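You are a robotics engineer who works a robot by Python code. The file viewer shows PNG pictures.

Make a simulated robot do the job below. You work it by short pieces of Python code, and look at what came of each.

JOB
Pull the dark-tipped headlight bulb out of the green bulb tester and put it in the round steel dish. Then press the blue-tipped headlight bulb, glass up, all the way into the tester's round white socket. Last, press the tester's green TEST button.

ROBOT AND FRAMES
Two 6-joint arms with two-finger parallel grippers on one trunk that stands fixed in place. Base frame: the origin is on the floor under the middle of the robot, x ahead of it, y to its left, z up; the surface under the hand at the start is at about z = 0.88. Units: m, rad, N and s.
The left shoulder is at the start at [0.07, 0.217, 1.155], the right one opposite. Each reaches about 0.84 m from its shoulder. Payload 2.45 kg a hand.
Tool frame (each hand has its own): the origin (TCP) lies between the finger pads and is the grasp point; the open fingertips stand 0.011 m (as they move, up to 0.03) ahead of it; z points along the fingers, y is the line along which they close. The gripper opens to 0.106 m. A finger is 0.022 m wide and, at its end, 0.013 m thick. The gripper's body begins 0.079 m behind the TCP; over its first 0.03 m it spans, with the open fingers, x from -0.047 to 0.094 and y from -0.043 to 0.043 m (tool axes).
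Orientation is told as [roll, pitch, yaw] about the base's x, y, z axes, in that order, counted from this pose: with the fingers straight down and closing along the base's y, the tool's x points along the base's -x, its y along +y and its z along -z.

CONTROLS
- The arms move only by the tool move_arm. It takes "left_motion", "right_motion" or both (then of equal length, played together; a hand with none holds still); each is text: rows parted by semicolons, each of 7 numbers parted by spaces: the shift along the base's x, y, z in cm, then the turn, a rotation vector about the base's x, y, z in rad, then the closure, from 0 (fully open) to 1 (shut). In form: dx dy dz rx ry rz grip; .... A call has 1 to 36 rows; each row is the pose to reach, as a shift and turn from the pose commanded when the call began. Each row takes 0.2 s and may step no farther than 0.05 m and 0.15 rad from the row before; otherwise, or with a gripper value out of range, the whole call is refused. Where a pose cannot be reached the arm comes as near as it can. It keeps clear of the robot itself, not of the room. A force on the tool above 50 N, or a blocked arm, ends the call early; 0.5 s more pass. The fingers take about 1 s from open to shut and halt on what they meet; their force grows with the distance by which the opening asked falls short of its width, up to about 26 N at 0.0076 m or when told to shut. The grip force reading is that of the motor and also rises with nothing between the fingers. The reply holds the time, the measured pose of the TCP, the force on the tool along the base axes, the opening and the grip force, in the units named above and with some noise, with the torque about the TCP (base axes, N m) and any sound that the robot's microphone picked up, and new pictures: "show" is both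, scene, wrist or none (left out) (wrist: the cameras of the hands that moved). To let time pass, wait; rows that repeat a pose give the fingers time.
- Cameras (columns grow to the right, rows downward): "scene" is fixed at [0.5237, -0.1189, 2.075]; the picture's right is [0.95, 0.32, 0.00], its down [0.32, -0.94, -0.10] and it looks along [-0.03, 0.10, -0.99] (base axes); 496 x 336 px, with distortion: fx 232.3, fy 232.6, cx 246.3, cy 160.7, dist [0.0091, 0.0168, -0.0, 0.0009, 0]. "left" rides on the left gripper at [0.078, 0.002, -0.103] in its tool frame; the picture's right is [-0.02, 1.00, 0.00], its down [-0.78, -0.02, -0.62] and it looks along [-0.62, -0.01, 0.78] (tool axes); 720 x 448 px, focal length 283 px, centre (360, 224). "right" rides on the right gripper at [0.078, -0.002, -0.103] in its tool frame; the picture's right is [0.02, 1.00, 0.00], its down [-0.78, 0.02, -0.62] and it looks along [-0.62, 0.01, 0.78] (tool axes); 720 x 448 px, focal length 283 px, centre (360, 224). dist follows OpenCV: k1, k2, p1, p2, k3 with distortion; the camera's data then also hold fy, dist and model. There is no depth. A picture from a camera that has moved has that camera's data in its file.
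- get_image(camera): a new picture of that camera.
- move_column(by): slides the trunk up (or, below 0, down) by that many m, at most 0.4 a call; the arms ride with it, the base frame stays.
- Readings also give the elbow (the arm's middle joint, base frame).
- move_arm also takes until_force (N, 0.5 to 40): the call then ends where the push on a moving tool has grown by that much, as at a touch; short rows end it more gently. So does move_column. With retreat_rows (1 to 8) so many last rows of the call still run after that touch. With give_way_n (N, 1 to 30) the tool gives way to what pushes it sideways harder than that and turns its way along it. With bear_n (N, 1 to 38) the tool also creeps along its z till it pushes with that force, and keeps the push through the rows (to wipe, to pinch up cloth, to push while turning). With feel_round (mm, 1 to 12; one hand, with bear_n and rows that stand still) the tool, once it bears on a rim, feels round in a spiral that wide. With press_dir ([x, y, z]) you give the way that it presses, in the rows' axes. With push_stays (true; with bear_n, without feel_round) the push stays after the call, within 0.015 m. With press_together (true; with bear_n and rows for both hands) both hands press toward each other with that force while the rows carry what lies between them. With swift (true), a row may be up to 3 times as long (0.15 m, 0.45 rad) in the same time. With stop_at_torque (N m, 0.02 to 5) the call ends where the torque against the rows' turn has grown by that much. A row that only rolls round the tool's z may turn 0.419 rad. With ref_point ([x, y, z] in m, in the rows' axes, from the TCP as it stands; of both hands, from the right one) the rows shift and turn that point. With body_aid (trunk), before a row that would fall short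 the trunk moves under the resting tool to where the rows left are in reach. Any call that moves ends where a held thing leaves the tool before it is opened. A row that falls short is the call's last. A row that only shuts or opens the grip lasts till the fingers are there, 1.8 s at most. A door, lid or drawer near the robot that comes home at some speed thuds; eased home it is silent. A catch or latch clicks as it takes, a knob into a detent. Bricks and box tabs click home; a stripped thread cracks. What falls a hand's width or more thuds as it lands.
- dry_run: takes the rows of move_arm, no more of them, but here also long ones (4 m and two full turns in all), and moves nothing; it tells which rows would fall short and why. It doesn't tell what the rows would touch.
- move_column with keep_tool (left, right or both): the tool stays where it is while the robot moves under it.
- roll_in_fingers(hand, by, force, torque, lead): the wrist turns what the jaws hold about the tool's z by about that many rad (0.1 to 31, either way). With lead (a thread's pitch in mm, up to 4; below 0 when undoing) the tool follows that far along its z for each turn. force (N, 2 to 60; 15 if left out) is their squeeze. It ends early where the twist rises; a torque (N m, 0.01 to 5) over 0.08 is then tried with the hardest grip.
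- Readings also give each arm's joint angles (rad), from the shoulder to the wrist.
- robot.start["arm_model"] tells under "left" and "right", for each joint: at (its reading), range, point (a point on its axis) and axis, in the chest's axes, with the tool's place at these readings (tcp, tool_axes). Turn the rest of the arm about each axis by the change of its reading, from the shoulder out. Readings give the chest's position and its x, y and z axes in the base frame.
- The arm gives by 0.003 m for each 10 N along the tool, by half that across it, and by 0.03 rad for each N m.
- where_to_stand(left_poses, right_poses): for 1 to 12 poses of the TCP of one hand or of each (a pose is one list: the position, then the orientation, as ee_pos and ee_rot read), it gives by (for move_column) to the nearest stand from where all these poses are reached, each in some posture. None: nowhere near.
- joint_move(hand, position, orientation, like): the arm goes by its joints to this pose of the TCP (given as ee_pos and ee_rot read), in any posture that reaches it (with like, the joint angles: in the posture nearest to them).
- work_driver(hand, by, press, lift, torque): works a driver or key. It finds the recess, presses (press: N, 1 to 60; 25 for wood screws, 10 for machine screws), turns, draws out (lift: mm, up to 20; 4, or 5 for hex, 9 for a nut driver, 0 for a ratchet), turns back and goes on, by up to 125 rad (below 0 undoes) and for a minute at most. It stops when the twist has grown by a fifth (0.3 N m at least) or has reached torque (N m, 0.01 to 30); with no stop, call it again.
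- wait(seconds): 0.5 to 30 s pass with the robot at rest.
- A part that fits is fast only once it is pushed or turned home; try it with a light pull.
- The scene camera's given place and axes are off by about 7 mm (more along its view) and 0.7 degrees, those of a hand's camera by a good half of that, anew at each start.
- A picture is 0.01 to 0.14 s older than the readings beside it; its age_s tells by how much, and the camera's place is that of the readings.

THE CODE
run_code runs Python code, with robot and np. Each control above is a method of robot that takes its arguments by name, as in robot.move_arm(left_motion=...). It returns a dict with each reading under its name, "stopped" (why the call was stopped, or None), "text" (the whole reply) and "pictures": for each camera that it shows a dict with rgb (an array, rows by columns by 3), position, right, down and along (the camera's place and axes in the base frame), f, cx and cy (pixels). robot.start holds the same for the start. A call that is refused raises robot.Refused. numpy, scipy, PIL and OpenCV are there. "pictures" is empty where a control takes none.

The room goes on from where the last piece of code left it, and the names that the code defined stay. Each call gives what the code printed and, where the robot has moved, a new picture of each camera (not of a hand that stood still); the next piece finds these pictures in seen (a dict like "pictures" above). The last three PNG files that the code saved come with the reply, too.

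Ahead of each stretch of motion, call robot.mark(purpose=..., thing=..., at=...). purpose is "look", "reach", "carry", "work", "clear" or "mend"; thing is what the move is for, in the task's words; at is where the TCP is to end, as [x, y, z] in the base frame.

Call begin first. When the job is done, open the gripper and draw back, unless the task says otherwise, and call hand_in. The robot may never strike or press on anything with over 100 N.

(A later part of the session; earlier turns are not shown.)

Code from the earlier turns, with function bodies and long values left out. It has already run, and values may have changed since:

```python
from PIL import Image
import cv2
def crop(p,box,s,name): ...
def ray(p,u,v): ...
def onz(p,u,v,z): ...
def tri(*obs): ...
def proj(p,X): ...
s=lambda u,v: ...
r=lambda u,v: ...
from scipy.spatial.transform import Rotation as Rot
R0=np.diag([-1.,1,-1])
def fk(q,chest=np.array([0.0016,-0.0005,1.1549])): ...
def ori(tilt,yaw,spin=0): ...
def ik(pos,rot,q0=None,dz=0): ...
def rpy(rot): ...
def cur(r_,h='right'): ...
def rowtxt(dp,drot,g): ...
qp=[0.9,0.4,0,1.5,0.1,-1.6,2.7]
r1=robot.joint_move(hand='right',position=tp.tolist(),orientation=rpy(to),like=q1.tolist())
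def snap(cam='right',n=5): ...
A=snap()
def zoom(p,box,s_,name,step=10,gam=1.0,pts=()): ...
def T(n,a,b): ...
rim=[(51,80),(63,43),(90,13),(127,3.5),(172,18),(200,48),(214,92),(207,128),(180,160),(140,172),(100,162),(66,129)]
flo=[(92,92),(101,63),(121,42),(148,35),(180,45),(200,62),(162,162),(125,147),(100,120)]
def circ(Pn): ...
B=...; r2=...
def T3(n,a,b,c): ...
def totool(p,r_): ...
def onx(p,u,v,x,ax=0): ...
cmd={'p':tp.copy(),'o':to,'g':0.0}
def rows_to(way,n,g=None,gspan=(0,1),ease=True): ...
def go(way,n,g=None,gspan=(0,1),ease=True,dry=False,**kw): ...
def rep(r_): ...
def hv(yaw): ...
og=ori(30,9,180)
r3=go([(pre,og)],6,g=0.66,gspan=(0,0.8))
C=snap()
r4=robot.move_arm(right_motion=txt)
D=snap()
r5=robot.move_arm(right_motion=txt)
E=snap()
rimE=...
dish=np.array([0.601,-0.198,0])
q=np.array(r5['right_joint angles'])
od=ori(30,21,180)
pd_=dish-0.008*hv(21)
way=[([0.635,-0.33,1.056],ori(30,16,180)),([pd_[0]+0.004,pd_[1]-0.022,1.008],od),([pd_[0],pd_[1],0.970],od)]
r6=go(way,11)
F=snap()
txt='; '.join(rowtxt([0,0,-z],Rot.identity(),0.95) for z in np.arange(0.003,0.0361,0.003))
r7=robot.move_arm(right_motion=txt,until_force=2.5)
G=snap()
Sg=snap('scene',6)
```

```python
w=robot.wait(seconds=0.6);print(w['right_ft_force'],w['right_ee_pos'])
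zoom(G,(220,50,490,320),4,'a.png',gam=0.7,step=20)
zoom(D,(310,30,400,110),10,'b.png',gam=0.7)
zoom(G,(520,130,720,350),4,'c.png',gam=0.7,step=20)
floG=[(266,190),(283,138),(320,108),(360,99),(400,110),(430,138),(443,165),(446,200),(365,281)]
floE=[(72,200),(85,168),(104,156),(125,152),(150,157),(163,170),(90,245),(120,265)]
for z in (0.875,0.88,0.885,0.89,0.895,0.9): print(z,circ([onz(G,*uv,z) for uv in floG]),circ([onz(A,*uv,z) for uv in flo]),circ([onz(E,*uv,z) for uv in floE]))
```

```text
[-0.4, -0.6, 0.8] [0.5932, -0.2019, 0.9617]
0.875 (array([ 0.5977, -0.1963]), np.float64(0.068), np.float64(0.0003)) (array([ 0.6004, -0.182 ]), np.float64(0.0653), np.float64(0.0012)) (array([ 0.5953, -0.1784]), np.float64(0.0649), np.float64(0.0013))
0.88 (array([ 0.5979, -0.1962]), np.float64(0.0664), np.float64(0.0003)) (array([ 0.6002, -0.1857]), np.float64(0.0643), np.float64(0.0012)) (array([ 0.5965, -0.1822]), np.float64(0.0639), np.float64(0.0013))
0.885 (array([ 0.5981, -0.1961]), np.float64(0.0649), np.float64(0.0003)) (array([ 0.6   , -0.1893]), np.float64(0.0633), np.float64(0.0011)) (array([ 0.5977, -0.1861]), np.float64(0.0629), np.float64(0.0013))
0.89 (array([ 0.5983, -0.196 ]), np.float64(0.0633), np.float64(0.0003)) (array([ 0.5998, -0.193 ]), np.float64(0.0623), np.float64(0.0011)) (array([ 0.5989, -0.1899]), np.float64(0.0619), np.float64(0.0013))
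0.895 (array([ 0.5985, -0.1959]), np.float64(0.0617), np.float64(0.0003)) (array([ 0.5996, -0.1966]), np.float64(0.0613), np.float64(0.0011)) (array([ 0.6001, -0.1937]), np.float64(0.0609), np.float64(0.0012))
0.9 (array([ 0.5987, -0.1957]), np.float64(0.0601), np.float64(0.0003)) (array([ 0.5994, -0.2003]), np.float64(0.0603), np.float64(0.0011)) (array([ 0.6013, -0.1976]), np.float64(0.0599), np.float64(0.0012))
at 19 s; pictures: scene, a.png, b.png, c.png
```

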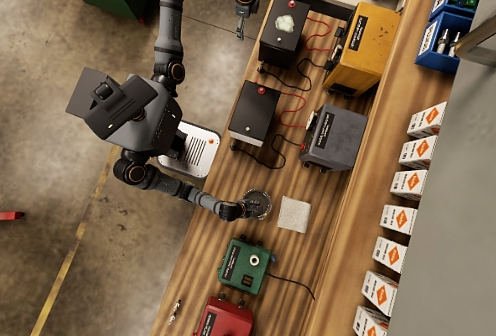

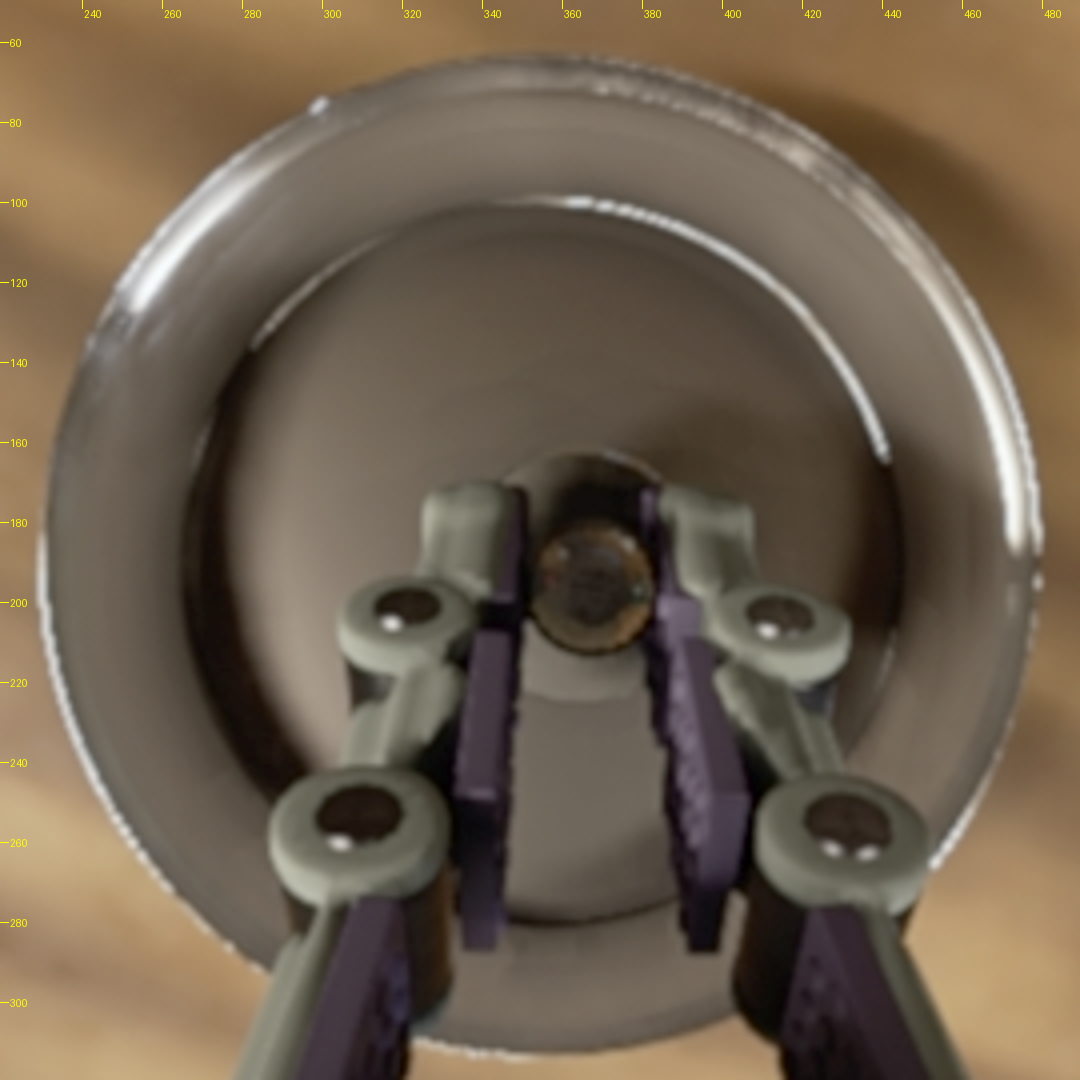

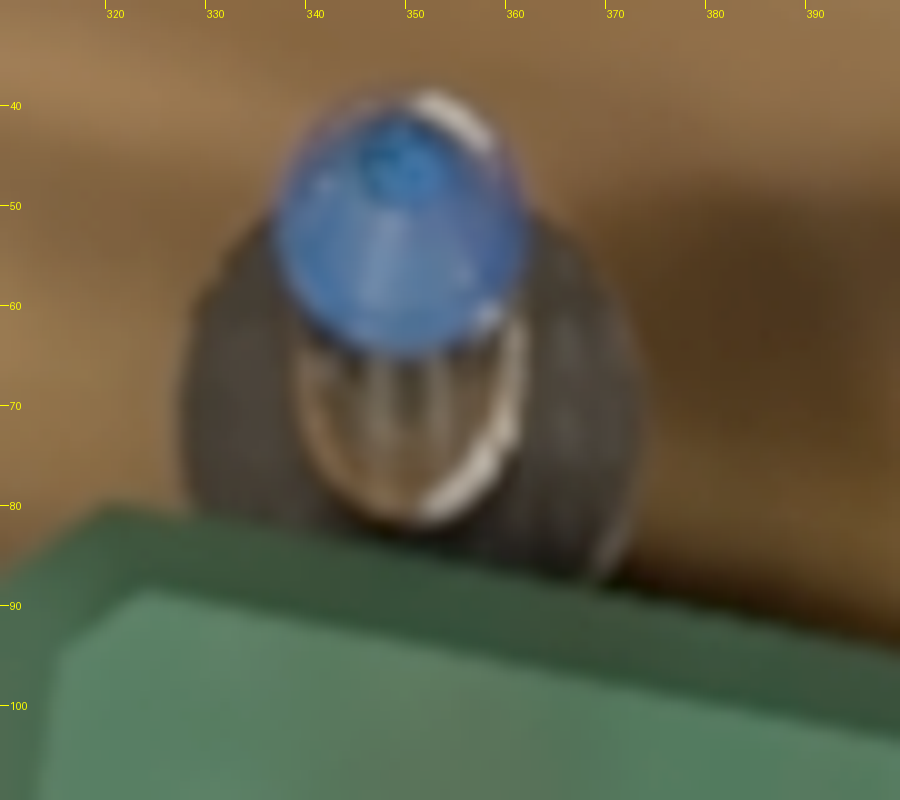

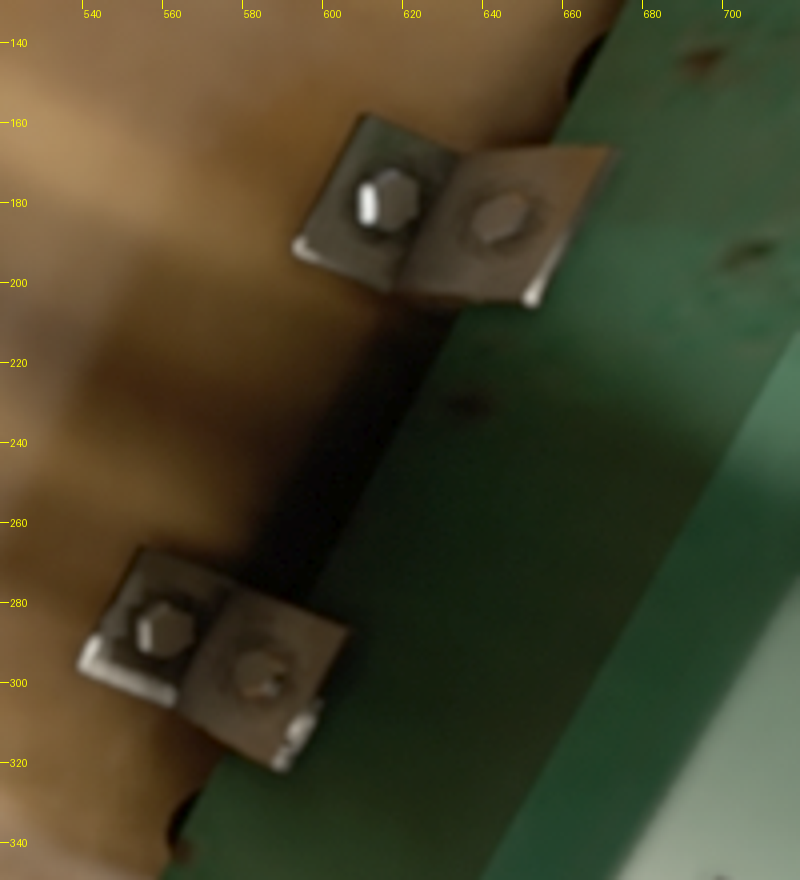

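```python
zoom(E,(315,55,395,125),10,'a.png',gam=0.7)
print('flange',tri((B,362,126.5),(C,350.6,83),(D,350.3,70.5),(A,402.5,15)))
for nm,p,u,v,wd in (('B',B,362,126.5,33.6),('C',C,350.6,83,44.3),('D',D,350.3,70.5,46.7),('Dd',D,365.3,193.5,63),('Bd',B,371,212.7,42.6),('Cd',C,362.8,198.2,58.7)):
    dep=0.0365*p['f']/wd;o,d=ray(p,u,v);print(nm,(o+d*dep/(d@p['along'])).round(4))
for nm,p,u,v in (('B',B,362.3,114.5),('C',C,349.3,62),('D',D,349,45.5)): print(nm,onz(p,u,v,0.955).round(4),onz(p,u,v,0.958).round(4))
for nm,p,uvs in (('B',B,((344,136),(419,150.3))),('C',C,((324,93),(399,106))),('D',D,((321,79.5),(399,94.5)))): print(nm,[onz(p,*uv,0.948).round(4) for uv in uvs])
for nm,p,uv in (('B',B,(345,142.5)),('C',C,(327,101.5)),('D',D,(324,88.3))): print(nm,onz(p,*uv,0.955).round(4))
print(tri((B,345,142.5),(C,327,101.5),(D,324,88.3),(A,384.5,14.5)))
print(tri((B,342,136),(C,322.5,93),(D,320,79.5),(A,382.5,9.3)))
```

```text
flange (array([ 0.7558, -0.4073,  0.9098]), [0.0013, 0.0008, 0.0005, 0.0005])
B [ 0.7549 -0.4062  0.9144]
C [ 0.7543 -0.4079  0.912 ]
D [ 0.7563 -0.4077  0.909 ]
Dd [ 0.6668 -0.4337  0.9809]
Bd [ 0.667  -0.4302  0.9866]
Cd [ 0.6665 -0.4322  0.9832]
B [ 0.7553 -0.4057  0.955 ] [ 0.7544 -0.4059  0.958 ]
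C [ 0.7535 -0.408   0.955 ] [ 0.7524 -0.4083  0.958 ]
D [ 0.7542 -0.4082  0.955 ] [ 0.7529 -0.4086  0.958 ]
B [array([ 0.7339, -0.3919,  0.948 ]), array([ 0.7348, -0.4664,  0.948 ])]
C [array([ 0.7329, -0.3933,  0.948 ]), array([ 0.7338, -0.4472,  0.948 ])]
D [array([ 0.7336, -0.393 ,  0.948 ]), array([ 0.7337, -0.4452,  0.948 ])]
B [ 0.7267 -0.3946  0.955 ]
C [ 0.7259 -0.3972  0.955 ]
D [ 0.7266 -0.3969  0.955 ]
(array([ 0.7278, -0.3956,  0.9497]), [0.0014, 0.001, 0.0006, 0.0003])
(array([ 0.7345, -0.3911,  0.9436]), [0.0015, 0.0007, 0.0006, 0.0008])
at 19 s; pictures: a.png
```

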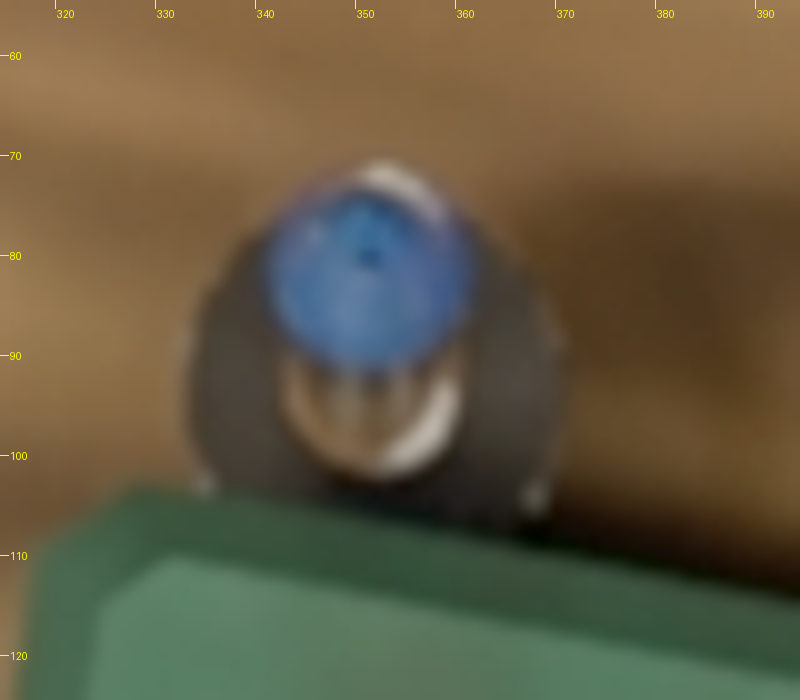

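```python
cmd.update(p=np.array([pd_[0],pd_[1],0.9618]),o=od,g=0.95)
mid=np.array([0.672,-0.315,1.03])
robot.mark(purpose='clear',thing='dark-tipped headlight bulb',at=mid.tolist())
cmd['g']=0.66
way=[(cmd['p']+[0.001,0,0.025],ori(30.5,21,180)),(cmd['p']+[0.004,-0.002,0.05],ori(33,21,180)),(cmd['p']+[0.03,-0.04,0.066],ori(33,18,180)),(mid,ori(31,11,180))]
print(go(way,10,dry=True))
q=np.array(r7['right_joint angles'])
for w_ in way: print(ik(np.array(w_[0]),w_[1],q0=q))
txt,p,o,g=rows_to(way,10)
txt=rowtxt([0,0,0],Rot.identity(),0.66)+'; '+txt
r8=robot.move_arm(right_motion=txt);cmd.update(p=p,o=o,g=g);rep(r8)
H=snap();crop(H,(0,0,720,448),2,'a.png')
c=proj(H,[0.667,-0.433,0.98]).round().astype(int);zoom(H,(c[0]-50,c[1]-50,c[0]+50,c[1]+50),9,'b.png',gam=0.7)
```

```text
every row is in reach
(array([ 0.64,  0.1 ,  0.  ,  1.84,  0.3 , -1.97,  2.93]), 0.0, array([ 0.27, -0.25,  0.94]))
(array([ 0.68,  0.12,  0.  ,  1.85,  0.34, -1.98,  2.95]), 0.0, array([ 0.28, -0.25,  0.95]))
(array([ 0.78,  0.22,  0.  ,  1.73,  0.41, -1.93,  2.98]), 0.0, array([ 0.29, -0.28,  0.97]))
(array([ 0.93,  0.32,  0.  ,  1.41,  0.41, -1.82,  2.95]), 0.0, array([ 0.31, -0.31,  1.01]))
time_s: 22.1
right_ee_pos: [0.6743, -0.3164, 1.0312]
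right_ee_rot: [-0.004, 0.538, -2.949]
right_ft_force: [-0.6, -0.2, -0.5]
right_ft_torque: [0.01, -0.01, 0.01]
right_gripper_width: 0.0356
right_grip_force: 0.0
right_joint angles: [0.935, 0.328, 0.0, 1.412, 0.417, -1.827, 2.95]
right_elbow: [0.313, -0.3147, 1.013]
right joints allow a turn about the tool's z of: [0.0, -5.934]
trunk travel left (down, up): [-0.628, 0.312]
chest position: [0.0031, 0.0004, 1.1553]
at 22 s; pictures: scene, right, a.png, b.png
```

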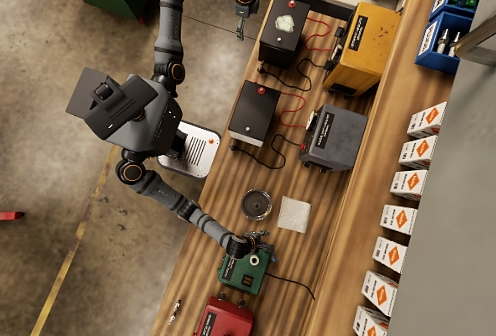

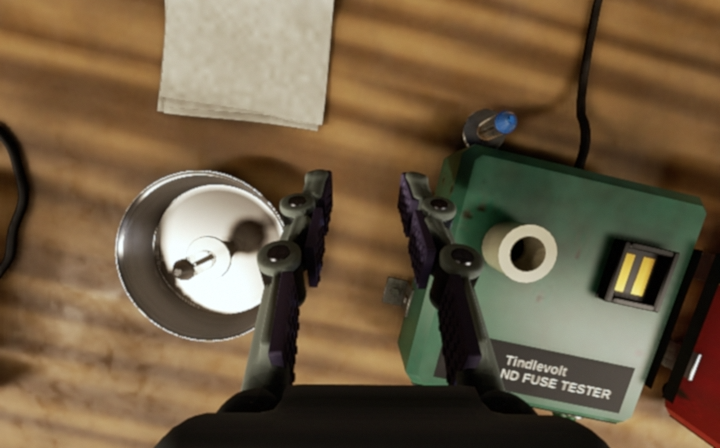

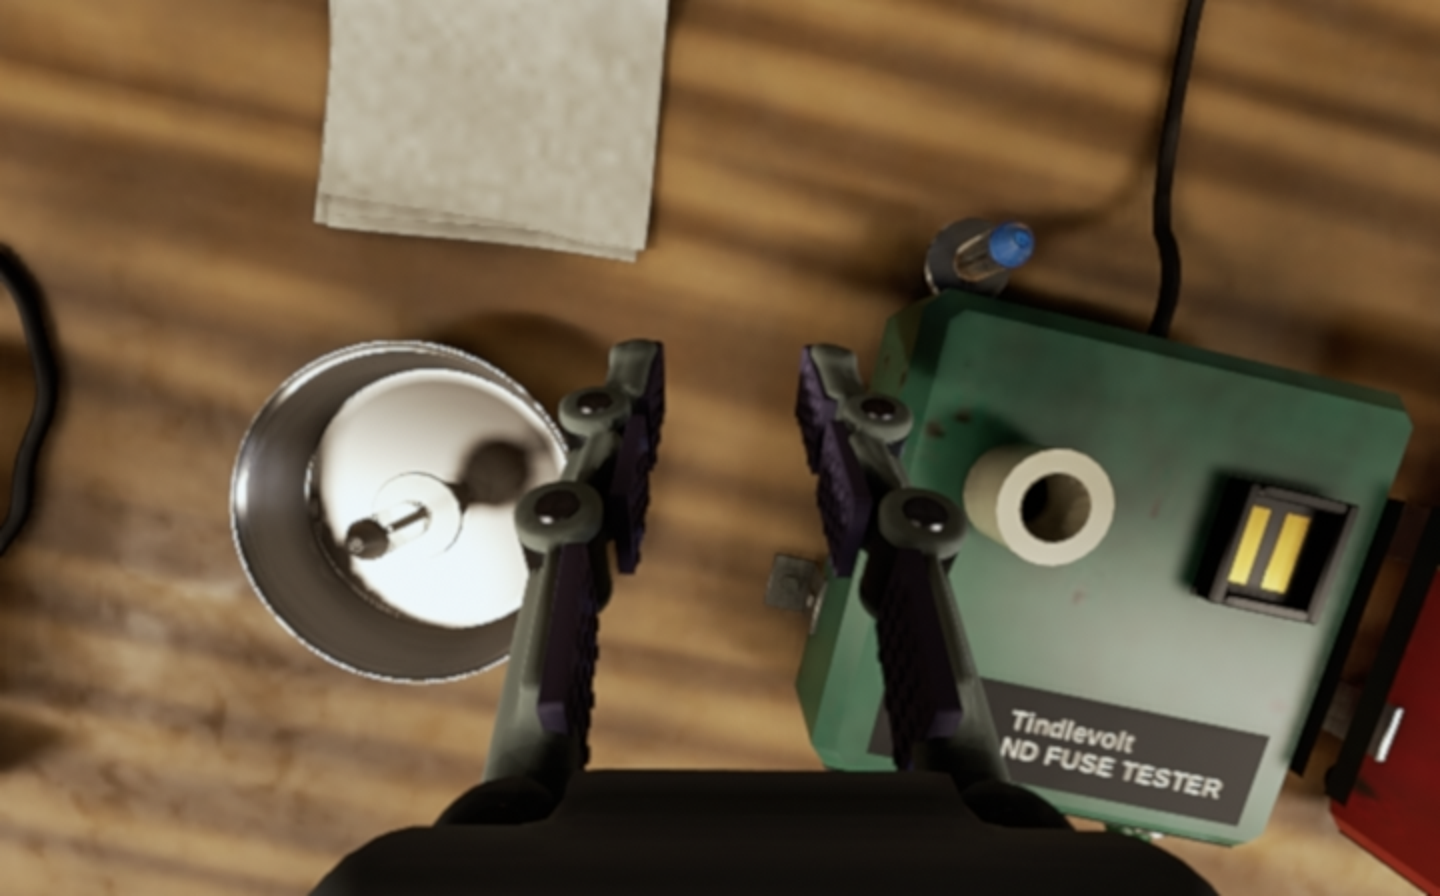

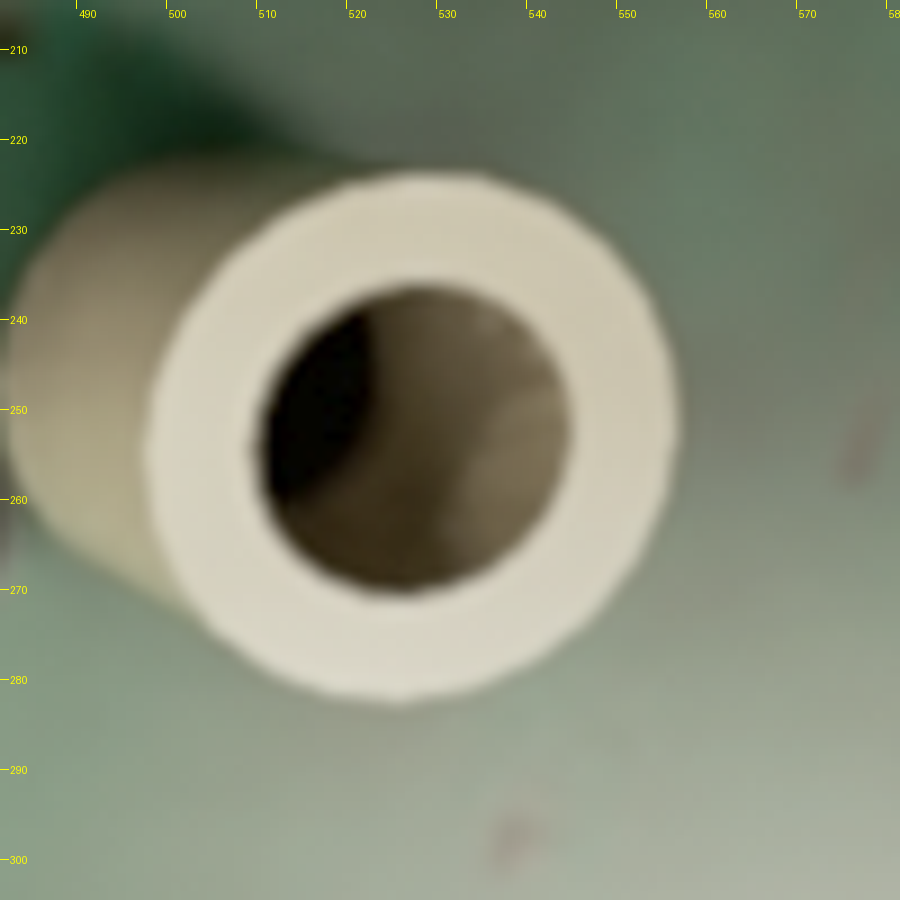

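```python
zoom(H,(445,95,535,175),10,'a.png',gam=0.7)
print('socket',tri((H,527.3,253.3),(B,370.8,212.8),(C,362.6,198.0)))
print('blue fl',tri((H,484.5,131),(B,362,126.5),(C,350.6,83),(D,350.3,70.5)))
print('blue tip',tri((H,510.5,119.5),(B,362.3,114.5),(C,349.3,62),(D,349,45.5)))
ob=ori(30,1,180)
gb=np.array([0.7530,-0.4052,0.9505])
way=[([0.735,-0.385,1.018],ori(30,4,180)),(gb+[0,0,0.045],ob),(gb+[0,0,0.022],ob)]
print(go(way+[(gb,ob)],9,dry=True));print(ik(gb,ob,q0=qp))
```

```text
socket (array([ 0.6667, -0.4315,  0.9766]), [0.0005, 0.0009, 0.0009])
blue fl (array([ 0.7551, -0.4073,  0.9116]), [0.0002, 0.0013, 0.0008, 0.0006])
blue tip (array([ 0.7552, -0.4072,  0.9527]), [0.0003, 0.0018, 0.0009, 0.0008])
every row is in reach
(array([ 1.17,  0.34,  0.  ,  0.67,  0.28, -1.36,  2.85]), 0.0, array([ 0.34, -0.32,  1.07]))
at 22 s; pictures: scene, a.png
```

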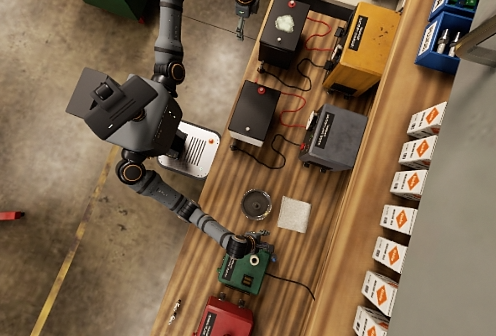

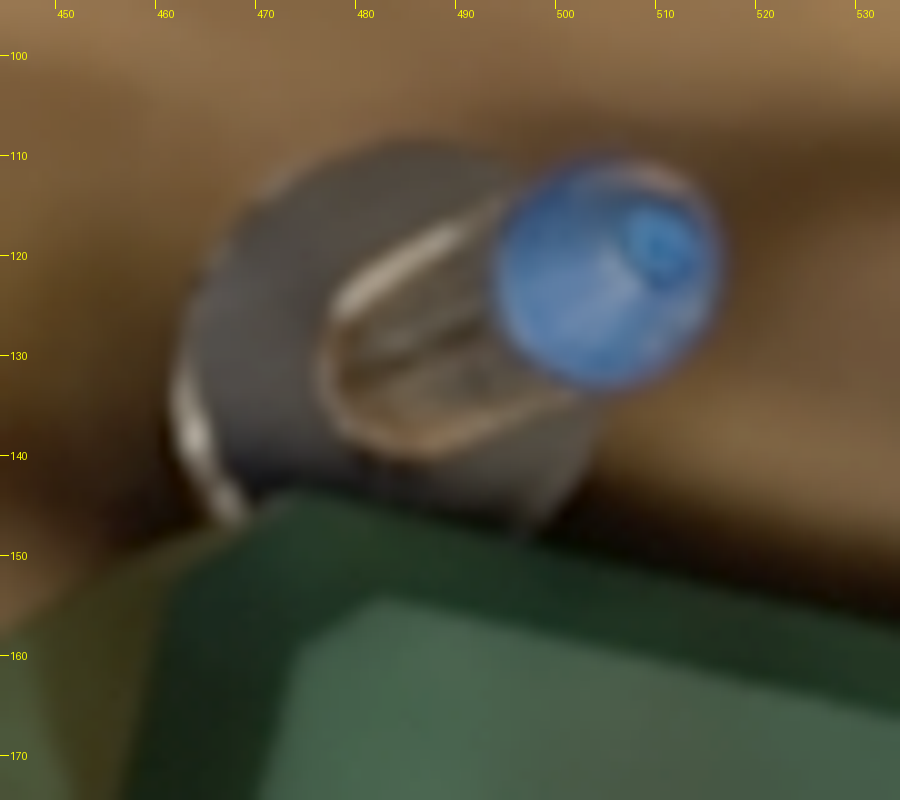

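```python
robot.mark(purpose='reach',thing='blue-tipped headlight bulb',at=gb.tolist())
r9=go(way,8)
I=snap();zoom(I,(290,130,440,280),7,'a.png',gam=0.6)
```

```text
time_s: 24.3
right_ee_pos: [0.7542, -0.4066, 0.973]
right_ee_rot: [-0.001, 0.522, -3.125]
right_ft_force: [0.1, 0.3, 0.4]
right_ft_torque: [0.01, -0.01, 0.02]
right_gripper_width: 0.0356
right_grip_force: 0.2
right_joint angles: [1.213, 0.347, 0.0, 0.679, 0.279, -1.405, 2.855]
right_elbow: [0.3436, -0.3171, 1.0842]
right joints allow a turn about the tool's z of: [0.0, -5.76]
trunk travel left (down, up): [-0.628, 0.312]
chest position: [0.0039, 0.0002, 1.1546]
at 24 s; pictures: scene, right, a.png
```

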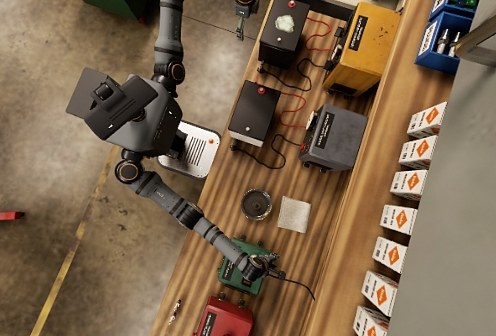

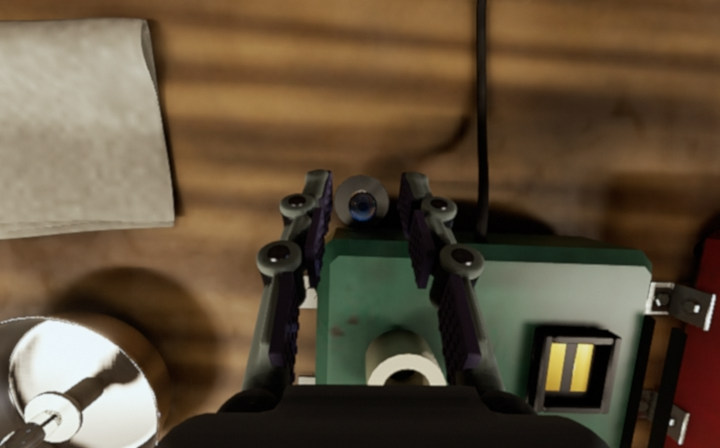

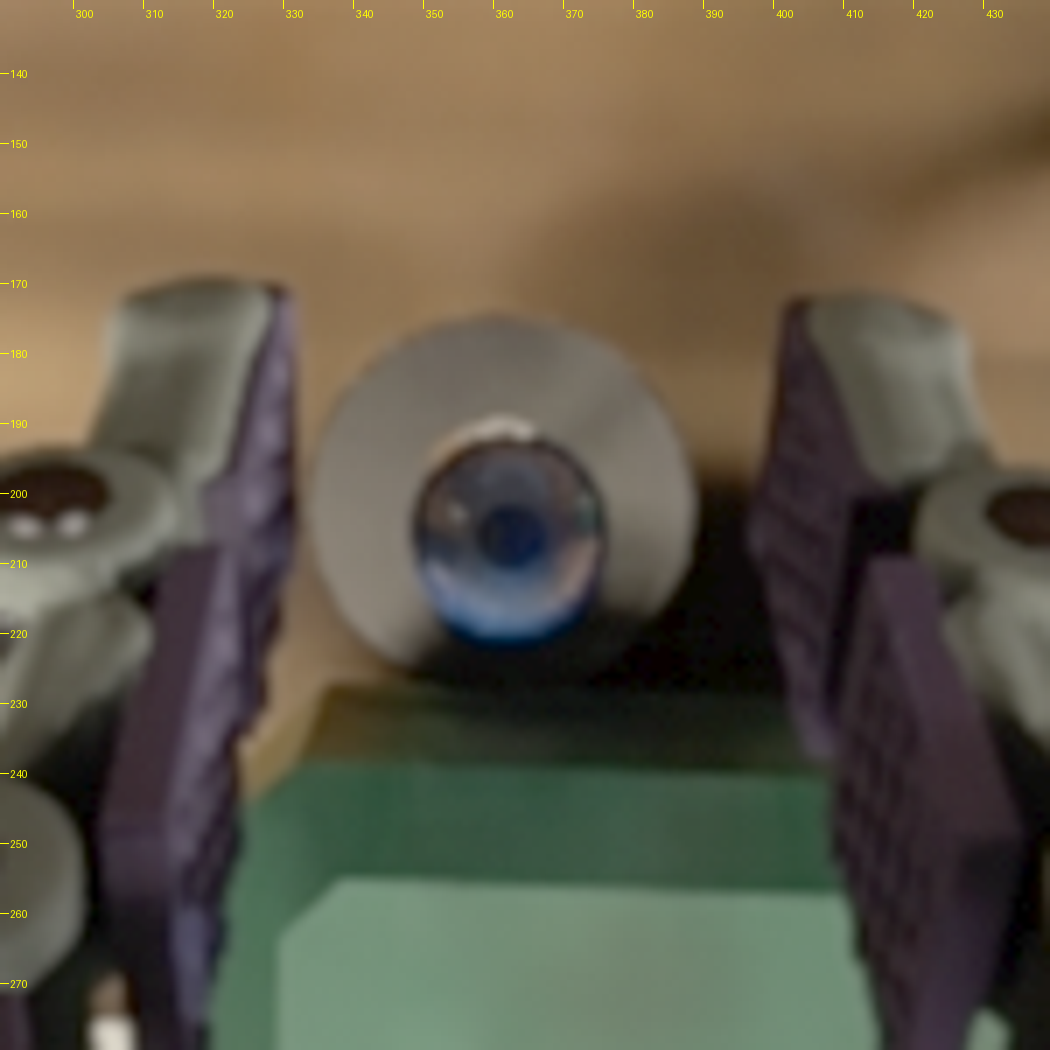

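```python
# fixed camera-in-tool from the mean of all views
views=[(A,r1),(B,r2),(C,r3),(D,r4),(E,r5),(F,r6),(G,r7),(H,r8),(I,r9)]
CT={k:np.mean([totool(p,r_)[k] for p,r_ in views],0) for k in('position','right','down','along')};CT.update(f=A['f'],cx=360,cy=224)
print(CT)
def tcp_of(p):
    Mw=np.array([p['right'],p['down'],p['along']]).T;Mt=np.array([CT['right'],CT['down'],CT['along']]).T
    Rt=Mw@np.linalg.inv(Mt);return np.array(p['position'])-Rt@CT['position'],Rt
def circ3(p,u,v,wd,dia=0.0365):
    dep=dia*p['f']/wd;o,d=ray(p,u,v);return o+d*dep/(d@p['along'])
for nm,p,u,v,wd in(('D',D,365.3,193.5,63),('I',I,361.5,201.5,55)):
    X=circ3(p,u,v,wd);t,Rt=tcp_of(p);print(nm,X.round(4),t.round(4),(X-t).round(4),circ3(CT,u,v,wd).round(4))
print('edge',onz(I,370,239.3,0.945),onz(I,370,256,0.951),tri((I,337.5,255),(H,483,154),(C,327,101.5)),tri((I,332,239),(H,474,143.5),(C,322.5,93)))
print(cmd['p'])
```

```text
{'position': array([ 0.07658374, -0.0027759 , -0.10320788]), 'right': array([ 2.17882624e-02,  9.99772708e-01, -6.60132743e-05]), 'down': array([-0.7834324 ,  0.01704637, -0.62120835]), 'along': array([-0.62106913,  0.01354717,  0.78363739]), 'f': 282.6, 'cx': 360, 'cy': 224}
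D [ 0.6668 -0.4337  0.9809] [ 0.6584 -0.4328  1.0178] [ 0.0085 -0.0009 -0.0369] [-0.0112  0.0022  0.0361]
I [ 0.7567 -0.4076  0.9143] [ 0.7546 -0.4072  0.9743] [ 0.0021 -0.0004 -0.06  ] [-0.0282  0.0005  0.053 ]
edge [ 0.73756019 -0.41265902  0.945     ] [ 0.72942838 -0.4127103   0.951     ] (array([ 0.7283, -0.3958,  0.9486]), [0.0012, 0.0008, 0.001]) (array([ 0.7358, -0.3909,  0.9399]), [0.0002, 0.0008, 0.0009])
[ 0.753  -0.4052  0.9725]
at 24 s; pictures: none, as the robot has not moved
```

```python
dp=np.array([-0.003,0.0018,-0.022]);gb=cmd['p']+dp
robot.mark(purpose='reach',thing='blue-tipped headlight bulb',at=gb.tolist())
Z=Rot.identity()
txt='; '.join([rowtxt(dp*[0.6,0.6,0.4],Z,0.67),rowtxt(dp*[1,1,0.8],Z,0.70),rowtxt(dp,Z,0.73),rowtxt(dp,Z,0.95)])
r10=robot.move_arm(right_motion=txt);cmd.update(p=gb.copy(),g=0.95);rep(r10)
J=snap();zoom(J,(290,130,440,280),7,'a.png',gam=0.6)
```

```text
time_s: 26.7
right_ee_pos: [0.7496, -0.4048, 0.9536]
right_ee_rot: [-0.001, 0.521, -3.125]
right_ft_force: [0.5, 0.4, 0.1]
right_ft_torque: [-0.02, -0.01, 0.02]
right_gripper_width: 0.0161
right_grip_force: 25.6
right_joint angles: [1.143, 0.349, 0.0, 0.74, 0.295, -1.396, 2.868]
right_elbow: [0.3355, -0.3164, 1.0682]
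right joints allow a turn about the tool's z of: [0.0, -5.76]
trunk travel left (down, up): [-0.628, 0.312]
chest position: [0.0039, 0.0001, 1.1546]
at 27 s; pictures: scene, right, a.png
```

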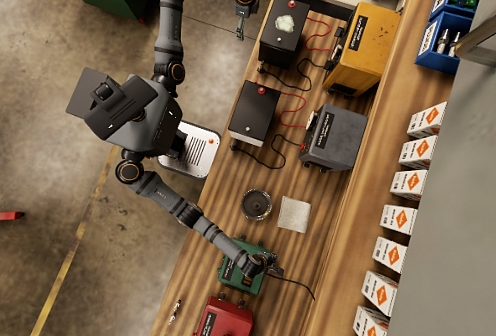

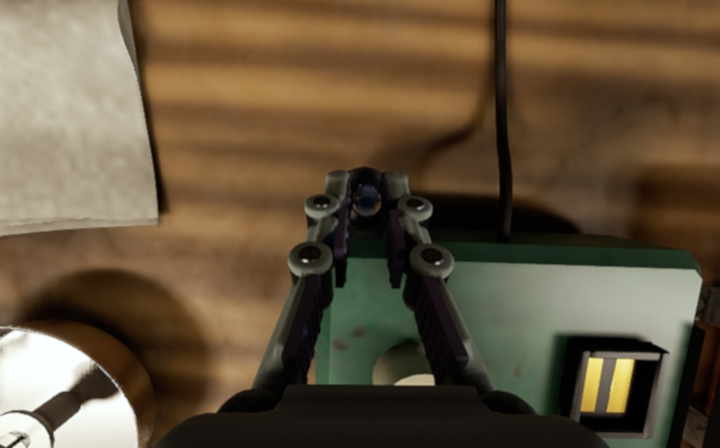

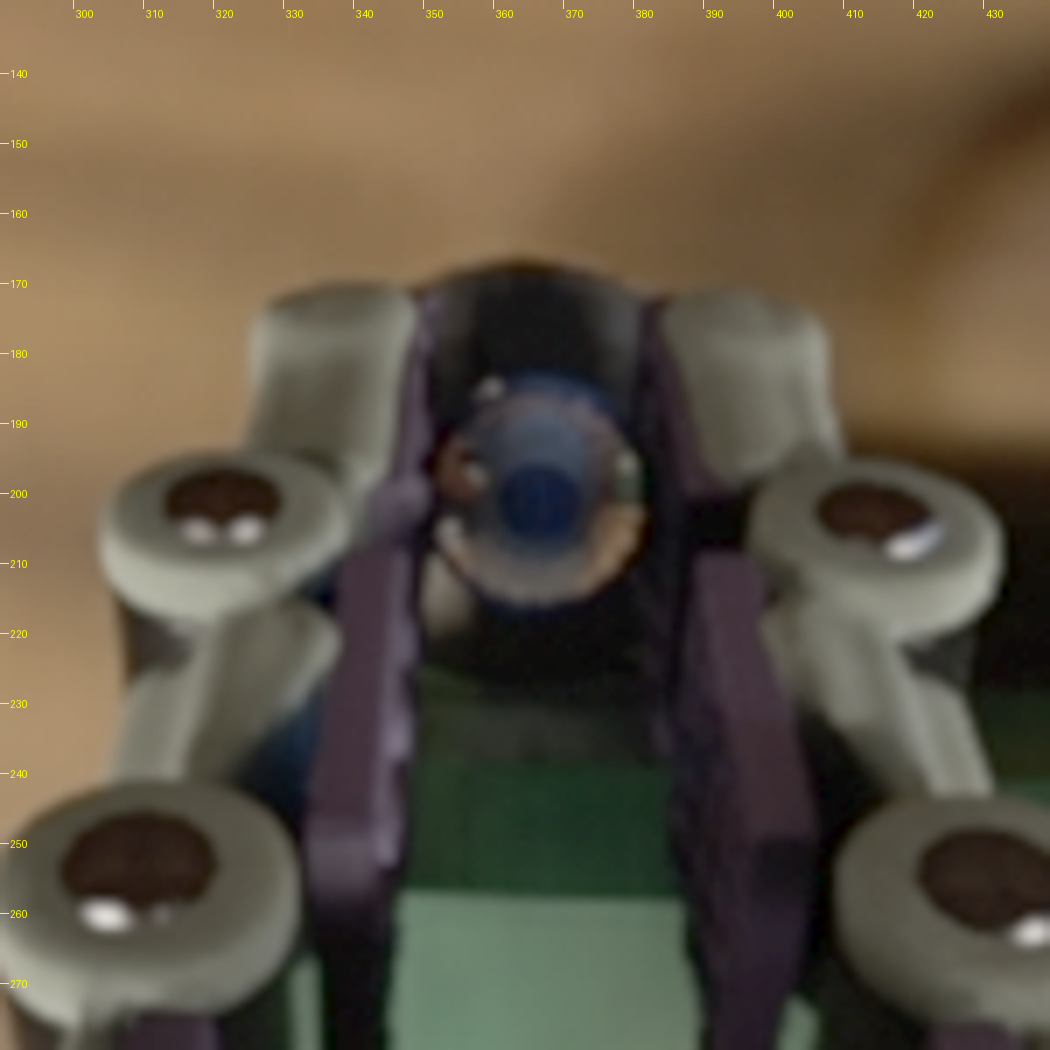

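```python
fb=circ3(CT,364.5,197,61);fd=circ3(CT,365.3,193.5,63)
Rg=og.as_matrix()@R0
print(fb,fd,Rg@(fd-fb))
hov=np.array([0.6584,-0.4328,1.061])+(Rg@(fd-fb))*[1,1,0];print(hov)
way=[(gb+[0.002,0,0.02],ob),(gb+[0.002,0,0.065],ob),(gb+[-0.018,-0.005,0.108],ori(30,3,180)),([0.695,-0.422,1.068],ori(30,6.5,180)),(hov,og)]
print(go(way,12,dry=True))
robot.mark(purpose='carry',thing='blue-tipped headlight bulb',at=hov.tolist())
r11=go(way,12)
K=snap(n=8);zoom(K,(290,130,440,280),7,'a.png',gam=0.6)
```

```text
[-0.01572162  0.00193151  0.03933885] [-0.01119256  0.00221089  0.03607321] [2.30497240e-03 8.22091093e-05 5.09265587e-03]
[ 0.66070497 -0.43271779  1.061     ]
every row is in reach
time_s: 29.6
right_ee_pos: [0.6601, -0.4324, 1.0624]
right_ee_rot: [-0.002, 0.524, -2.985]
right_ft_force: [-0.3, -0.1, -1.3]
right_ft_torque: [-0.02, 0.0, 0.02]
right_gripper_width: 0.0161
right_grip_force: 26.0
right_joint angles: [1.054, 0.564, 0.0, 1.215, 0.572, -1.812, 2.833]
right_elbow: [0.3018, -0.3769, 1.0581]
right joints allow a turn about the tool's z of: [0.175, -5.76]
trunk travel left (down, up): [-0.628, 0.312]
chest position: [0.0035, -0.0001, 1.1546]
at 30 s; pictures: scene, right, a.png
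```

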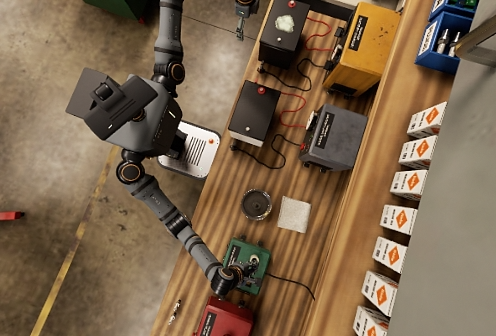

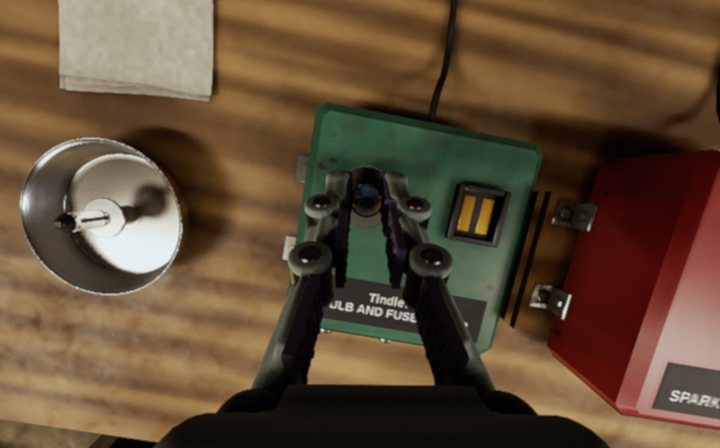

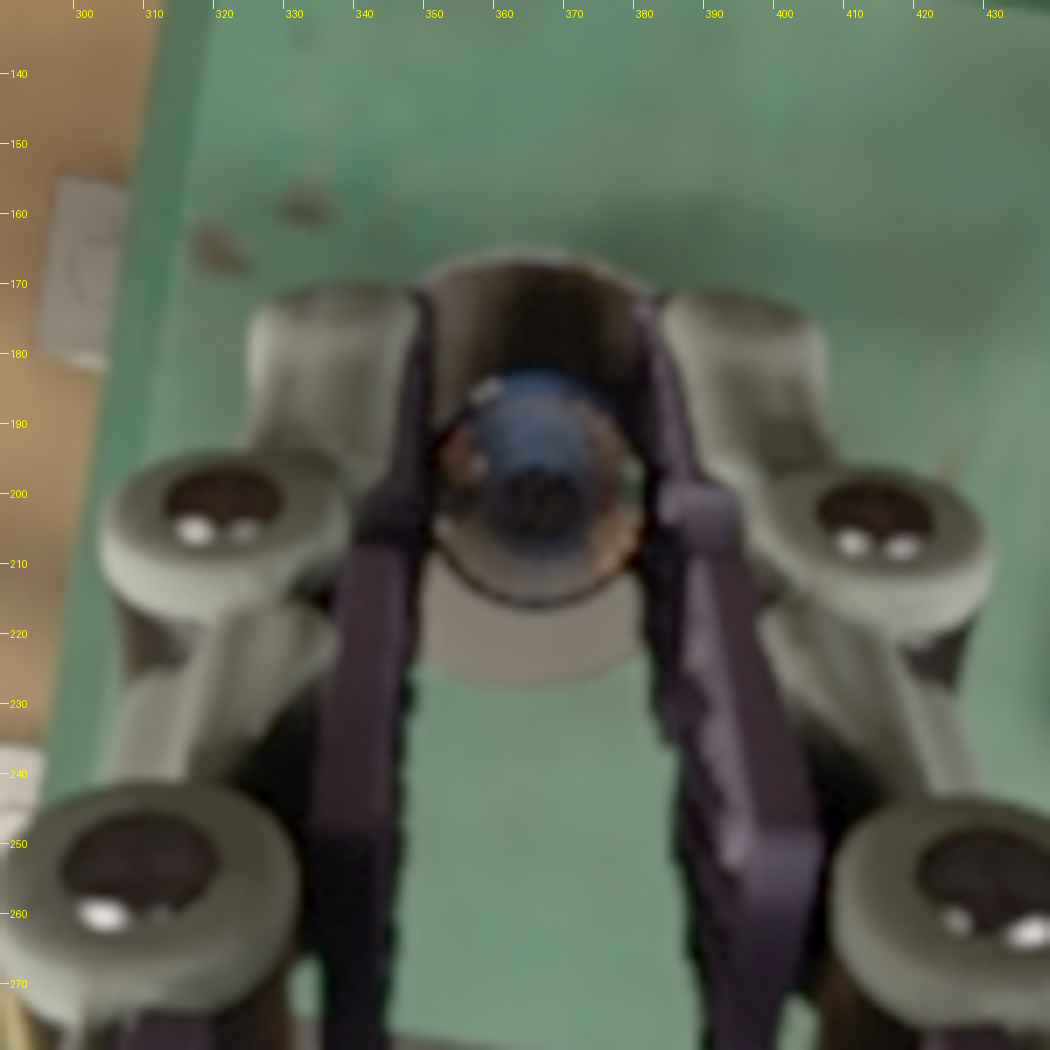

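```python
ZT=0.950
def ortho(p,z=ZT,x0=0.52,x1=0.745,y0=-0.59,y1=-0.37,res=0.00025):
    xs=np.arange(x1,x0,-res);ys=np.arange(y1,y0,-res);X,Y=np.meshgrid(xs,ys,indexing='ij')
    d=np.stack([X,Y,np.full_like(X,z)],-1)-p['position'];zz=d@p['along']
    u=360+p['f']*(d@p['right'])/zz;v=224+p['f']*(d@p['down'])/zz
    return cv2.remap(p['rgb'],u.astype(np.float32),v.astype(np.float32),cv2.INTER_CUBIC)
def shift(a,b,x,y,h=0.008,m=0.005):
    i=int((0.745-x)/0.00025);j=int((-0.37-y)/0.00025);hh=int(h/0.00025);mm=int(m/0.00025)
    ga=a.astype(np.float32).mean(2);gb_=b.astype(np.float32).mean(2)
    t=ga[i-hh:i+hh,j-hh:j+hh];s_=gb_[i-hh-mm:i+hh+mm,j-hh-mm:j+hh+mm]
    r_=cv2.matchTemplate(s_,t,cv2.TM_CCOEFF_NORMED);k=np.unravel_index(r_.argmax(),r_.shape)
    return (round(-(k[0]-mm)*0.25,2),round(-(k[1]-mm)*0.25,2),round(float(r_.max()),2))
O={n:ortho(p) for n,p in dict(B=B,C=C,D=D,E=E,H=H,K=K).items()}
Image.fromarray(np.hstack([O['C'],O['K']])).save('a.png')
feats={'spots':(0.694,-0.403),'cornerBL':(0.727,-0.397),'cornerBR':(0.727,-0.563),'labelBR':(0.593,-0.558),'text':(0.565,-0.47)}
for a in ('B','C','D','E','H'):
    print(a,'->K',{f:shift(O[a],O['K'],*xy) for f,xy in feats.items()})
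print('held blue',circ3(K,364.6,196.4,62.4).round(4),'held dark in D',circ3(D,365.3,193.5,63).round(4),'E',circ3(E,365.3,193.7,63).round(4))
print('socket C',onz(C,362.6,198.0,0.979).round(4),'B',onz(B,370.8,212.8,0.979).round(4),'H',onz(H,527.3,253.3,0.977).round(4))
print('tips',onz(K,366.5,201.2,circ3(K,364.6,196.4,62.4)[2]+0.04).round(4),onz(D,367.5,194.5,1.021).round(4),onz(C,365.3,202.3,1.021).round(4))
```

```text
B ->K {'spots': (np.float64(-0.25), np.float64(-1.5), 0.99), 'cornerBL': (np.float64(-1.0), np.float64(-1.5), 0.91), 'cornerBR': (np.float64(-0.75), np.float64(-1.5), 0.98), 'labelBR': (np.float64(-0.25), np.float64(-1.0), 1.0), 'text': (np.float64(-0.25), np.float64(-1.0), 0.99)}
C ->K {'spots': (np.float64(0.25), np.float64(0.5), 0.99), 'cornerBL': (np.float64(0.0), np.float64(0.5), 0.85), 'cornerBR': (np.float64(0.25), np.float64(-1.5), 0.93), 'labelBR': (np.float64(0.0), np.float64(0.0), 1.0), 'text': (np.float64(0.0), np.float64(0.25), 0.99)}
D ->K {'spots': (np.float64(-0.75), np.float64(0.75), 0.98), 'cornerBL': (np.float64(-0.5), np.float64(1.0), 0.87), 'cornerBR': (np.float64(-0.5), np.float64(-2.0), 0.88), 'labelBR': (np.float64(-1.0), np.float64(0.25), 1.0), 'text': (np.float64(-1.0), np.float64(0.5), 0.98)}
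E ->K {'spots': (np.float64(-0.25), np.float64(0.0), 0.99), 'cornerBL': (np.float64(-0.75), np.float64(0.0), 0.91), 'cornerBR': (np.float64(-0.25), np.float64(0.25), 1.0), 'labelBR': (np.float64(-0.25), np.float64(0.25), 1.0), 'text': (np.float64(-0.25), np.float64(0.0), 0.99)}
H ->K {'spots': (np.float64(-0.25), np.float64(1.5), 0.93), 'cornerBL': (np.float64(-1.5), np.float64(1.0), 0.85), 'cornerBR': (np.float64(-0.75), np.float64(-0.75), 0.96), 'labelBR': (np.float64(-0.25), np.float64(1.5), 1.0), 'text': (np.float64(0.0), np.float64(1.75), 0.99)}
held blue [ 0.6673 -0.4334  1.0237] held dark in D [ 0.6668 -0.4337  0.9809] E [ 0.6673 -0.4327  1.0343]
socket C [ 0.6664 -0.4322  0.979 ] B [ 0.6666 -0.4305  0.979 ] H [ 0.6672 -0.4313  0.977 ]
tips [ 0.6671 -0.4333  1.0637] [ 0.668  -0.4333  1.021 ] [ 0.6666 -0.4326  1.021 ]
at 30 s; pictures: a.png
```

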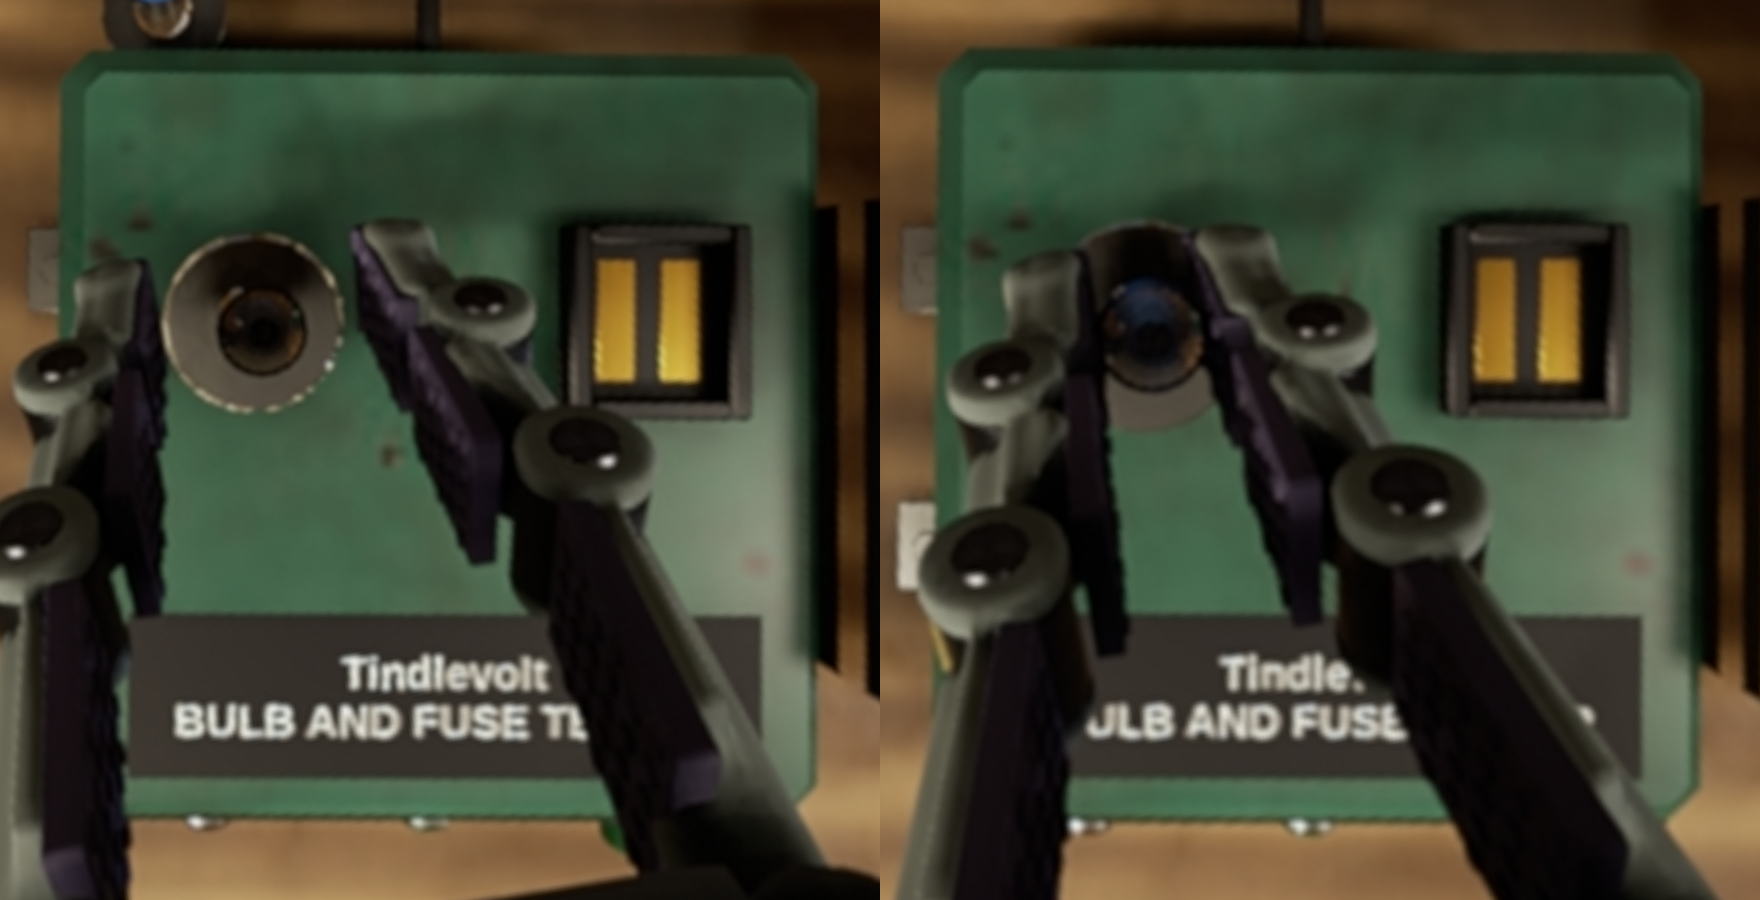

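```python
cor=np.array([-0.0009,0.0013,0])
robot.mark(purpose='work',thing='blue-tipped headlight bulb',at=(cmd['p']+cor+[0,0,-0.0427]).tolist())
zs=[0.005,0.010,0.013,0.016,0.019,0.022,0.026,0.030,0.034,0.037,0.040,0.043,0.045]
txt='; '.join(rowtxt(cor+[0,0,-z],Z,0.95) for z in zs)
r12=robot.move_arm(right_motion=txt,until_force=7);rep(r12)
L=snap(n=6);zoom(L,(290,130,440,280),7,'a.png',gam=0.6)
print(circ3(L,364.6,196.4,62.4))
```

```text
time_s: 33.1
right_ee_pos: [0.6595, -0.432, 1.0212]
right_ee_rot: [0.001, 0.528, -2.984]
right_ft_force: [-0.1, -0.3, 3.0]
right_ft_torque: [0.02, -0.02, 0.02]
right_gripper_width: 0.0161
right_grip_force: 26.1
right_joint angles: [0.935, 0.585, 0.0, 1.269, 0.618, -1.738, 2.85]
right_elbow: [0.2836, -0.3813, 1.0361]
right joints allow a turn about the tool's z of: [0.175, -5.76]
trunk travel left (down, up): [-0.628, 0.312]
chest position: [0.003, 0.0012, 1.1556]
stopped in row 13 (right hand): the force on the tool changed by as much as was asked; the commanded pose now lies on the row's line, as far along as the tool got
[ 0.66643255 -0.43252221  0.98451802]
at 33 s; pictures: scene, right, a.png
```

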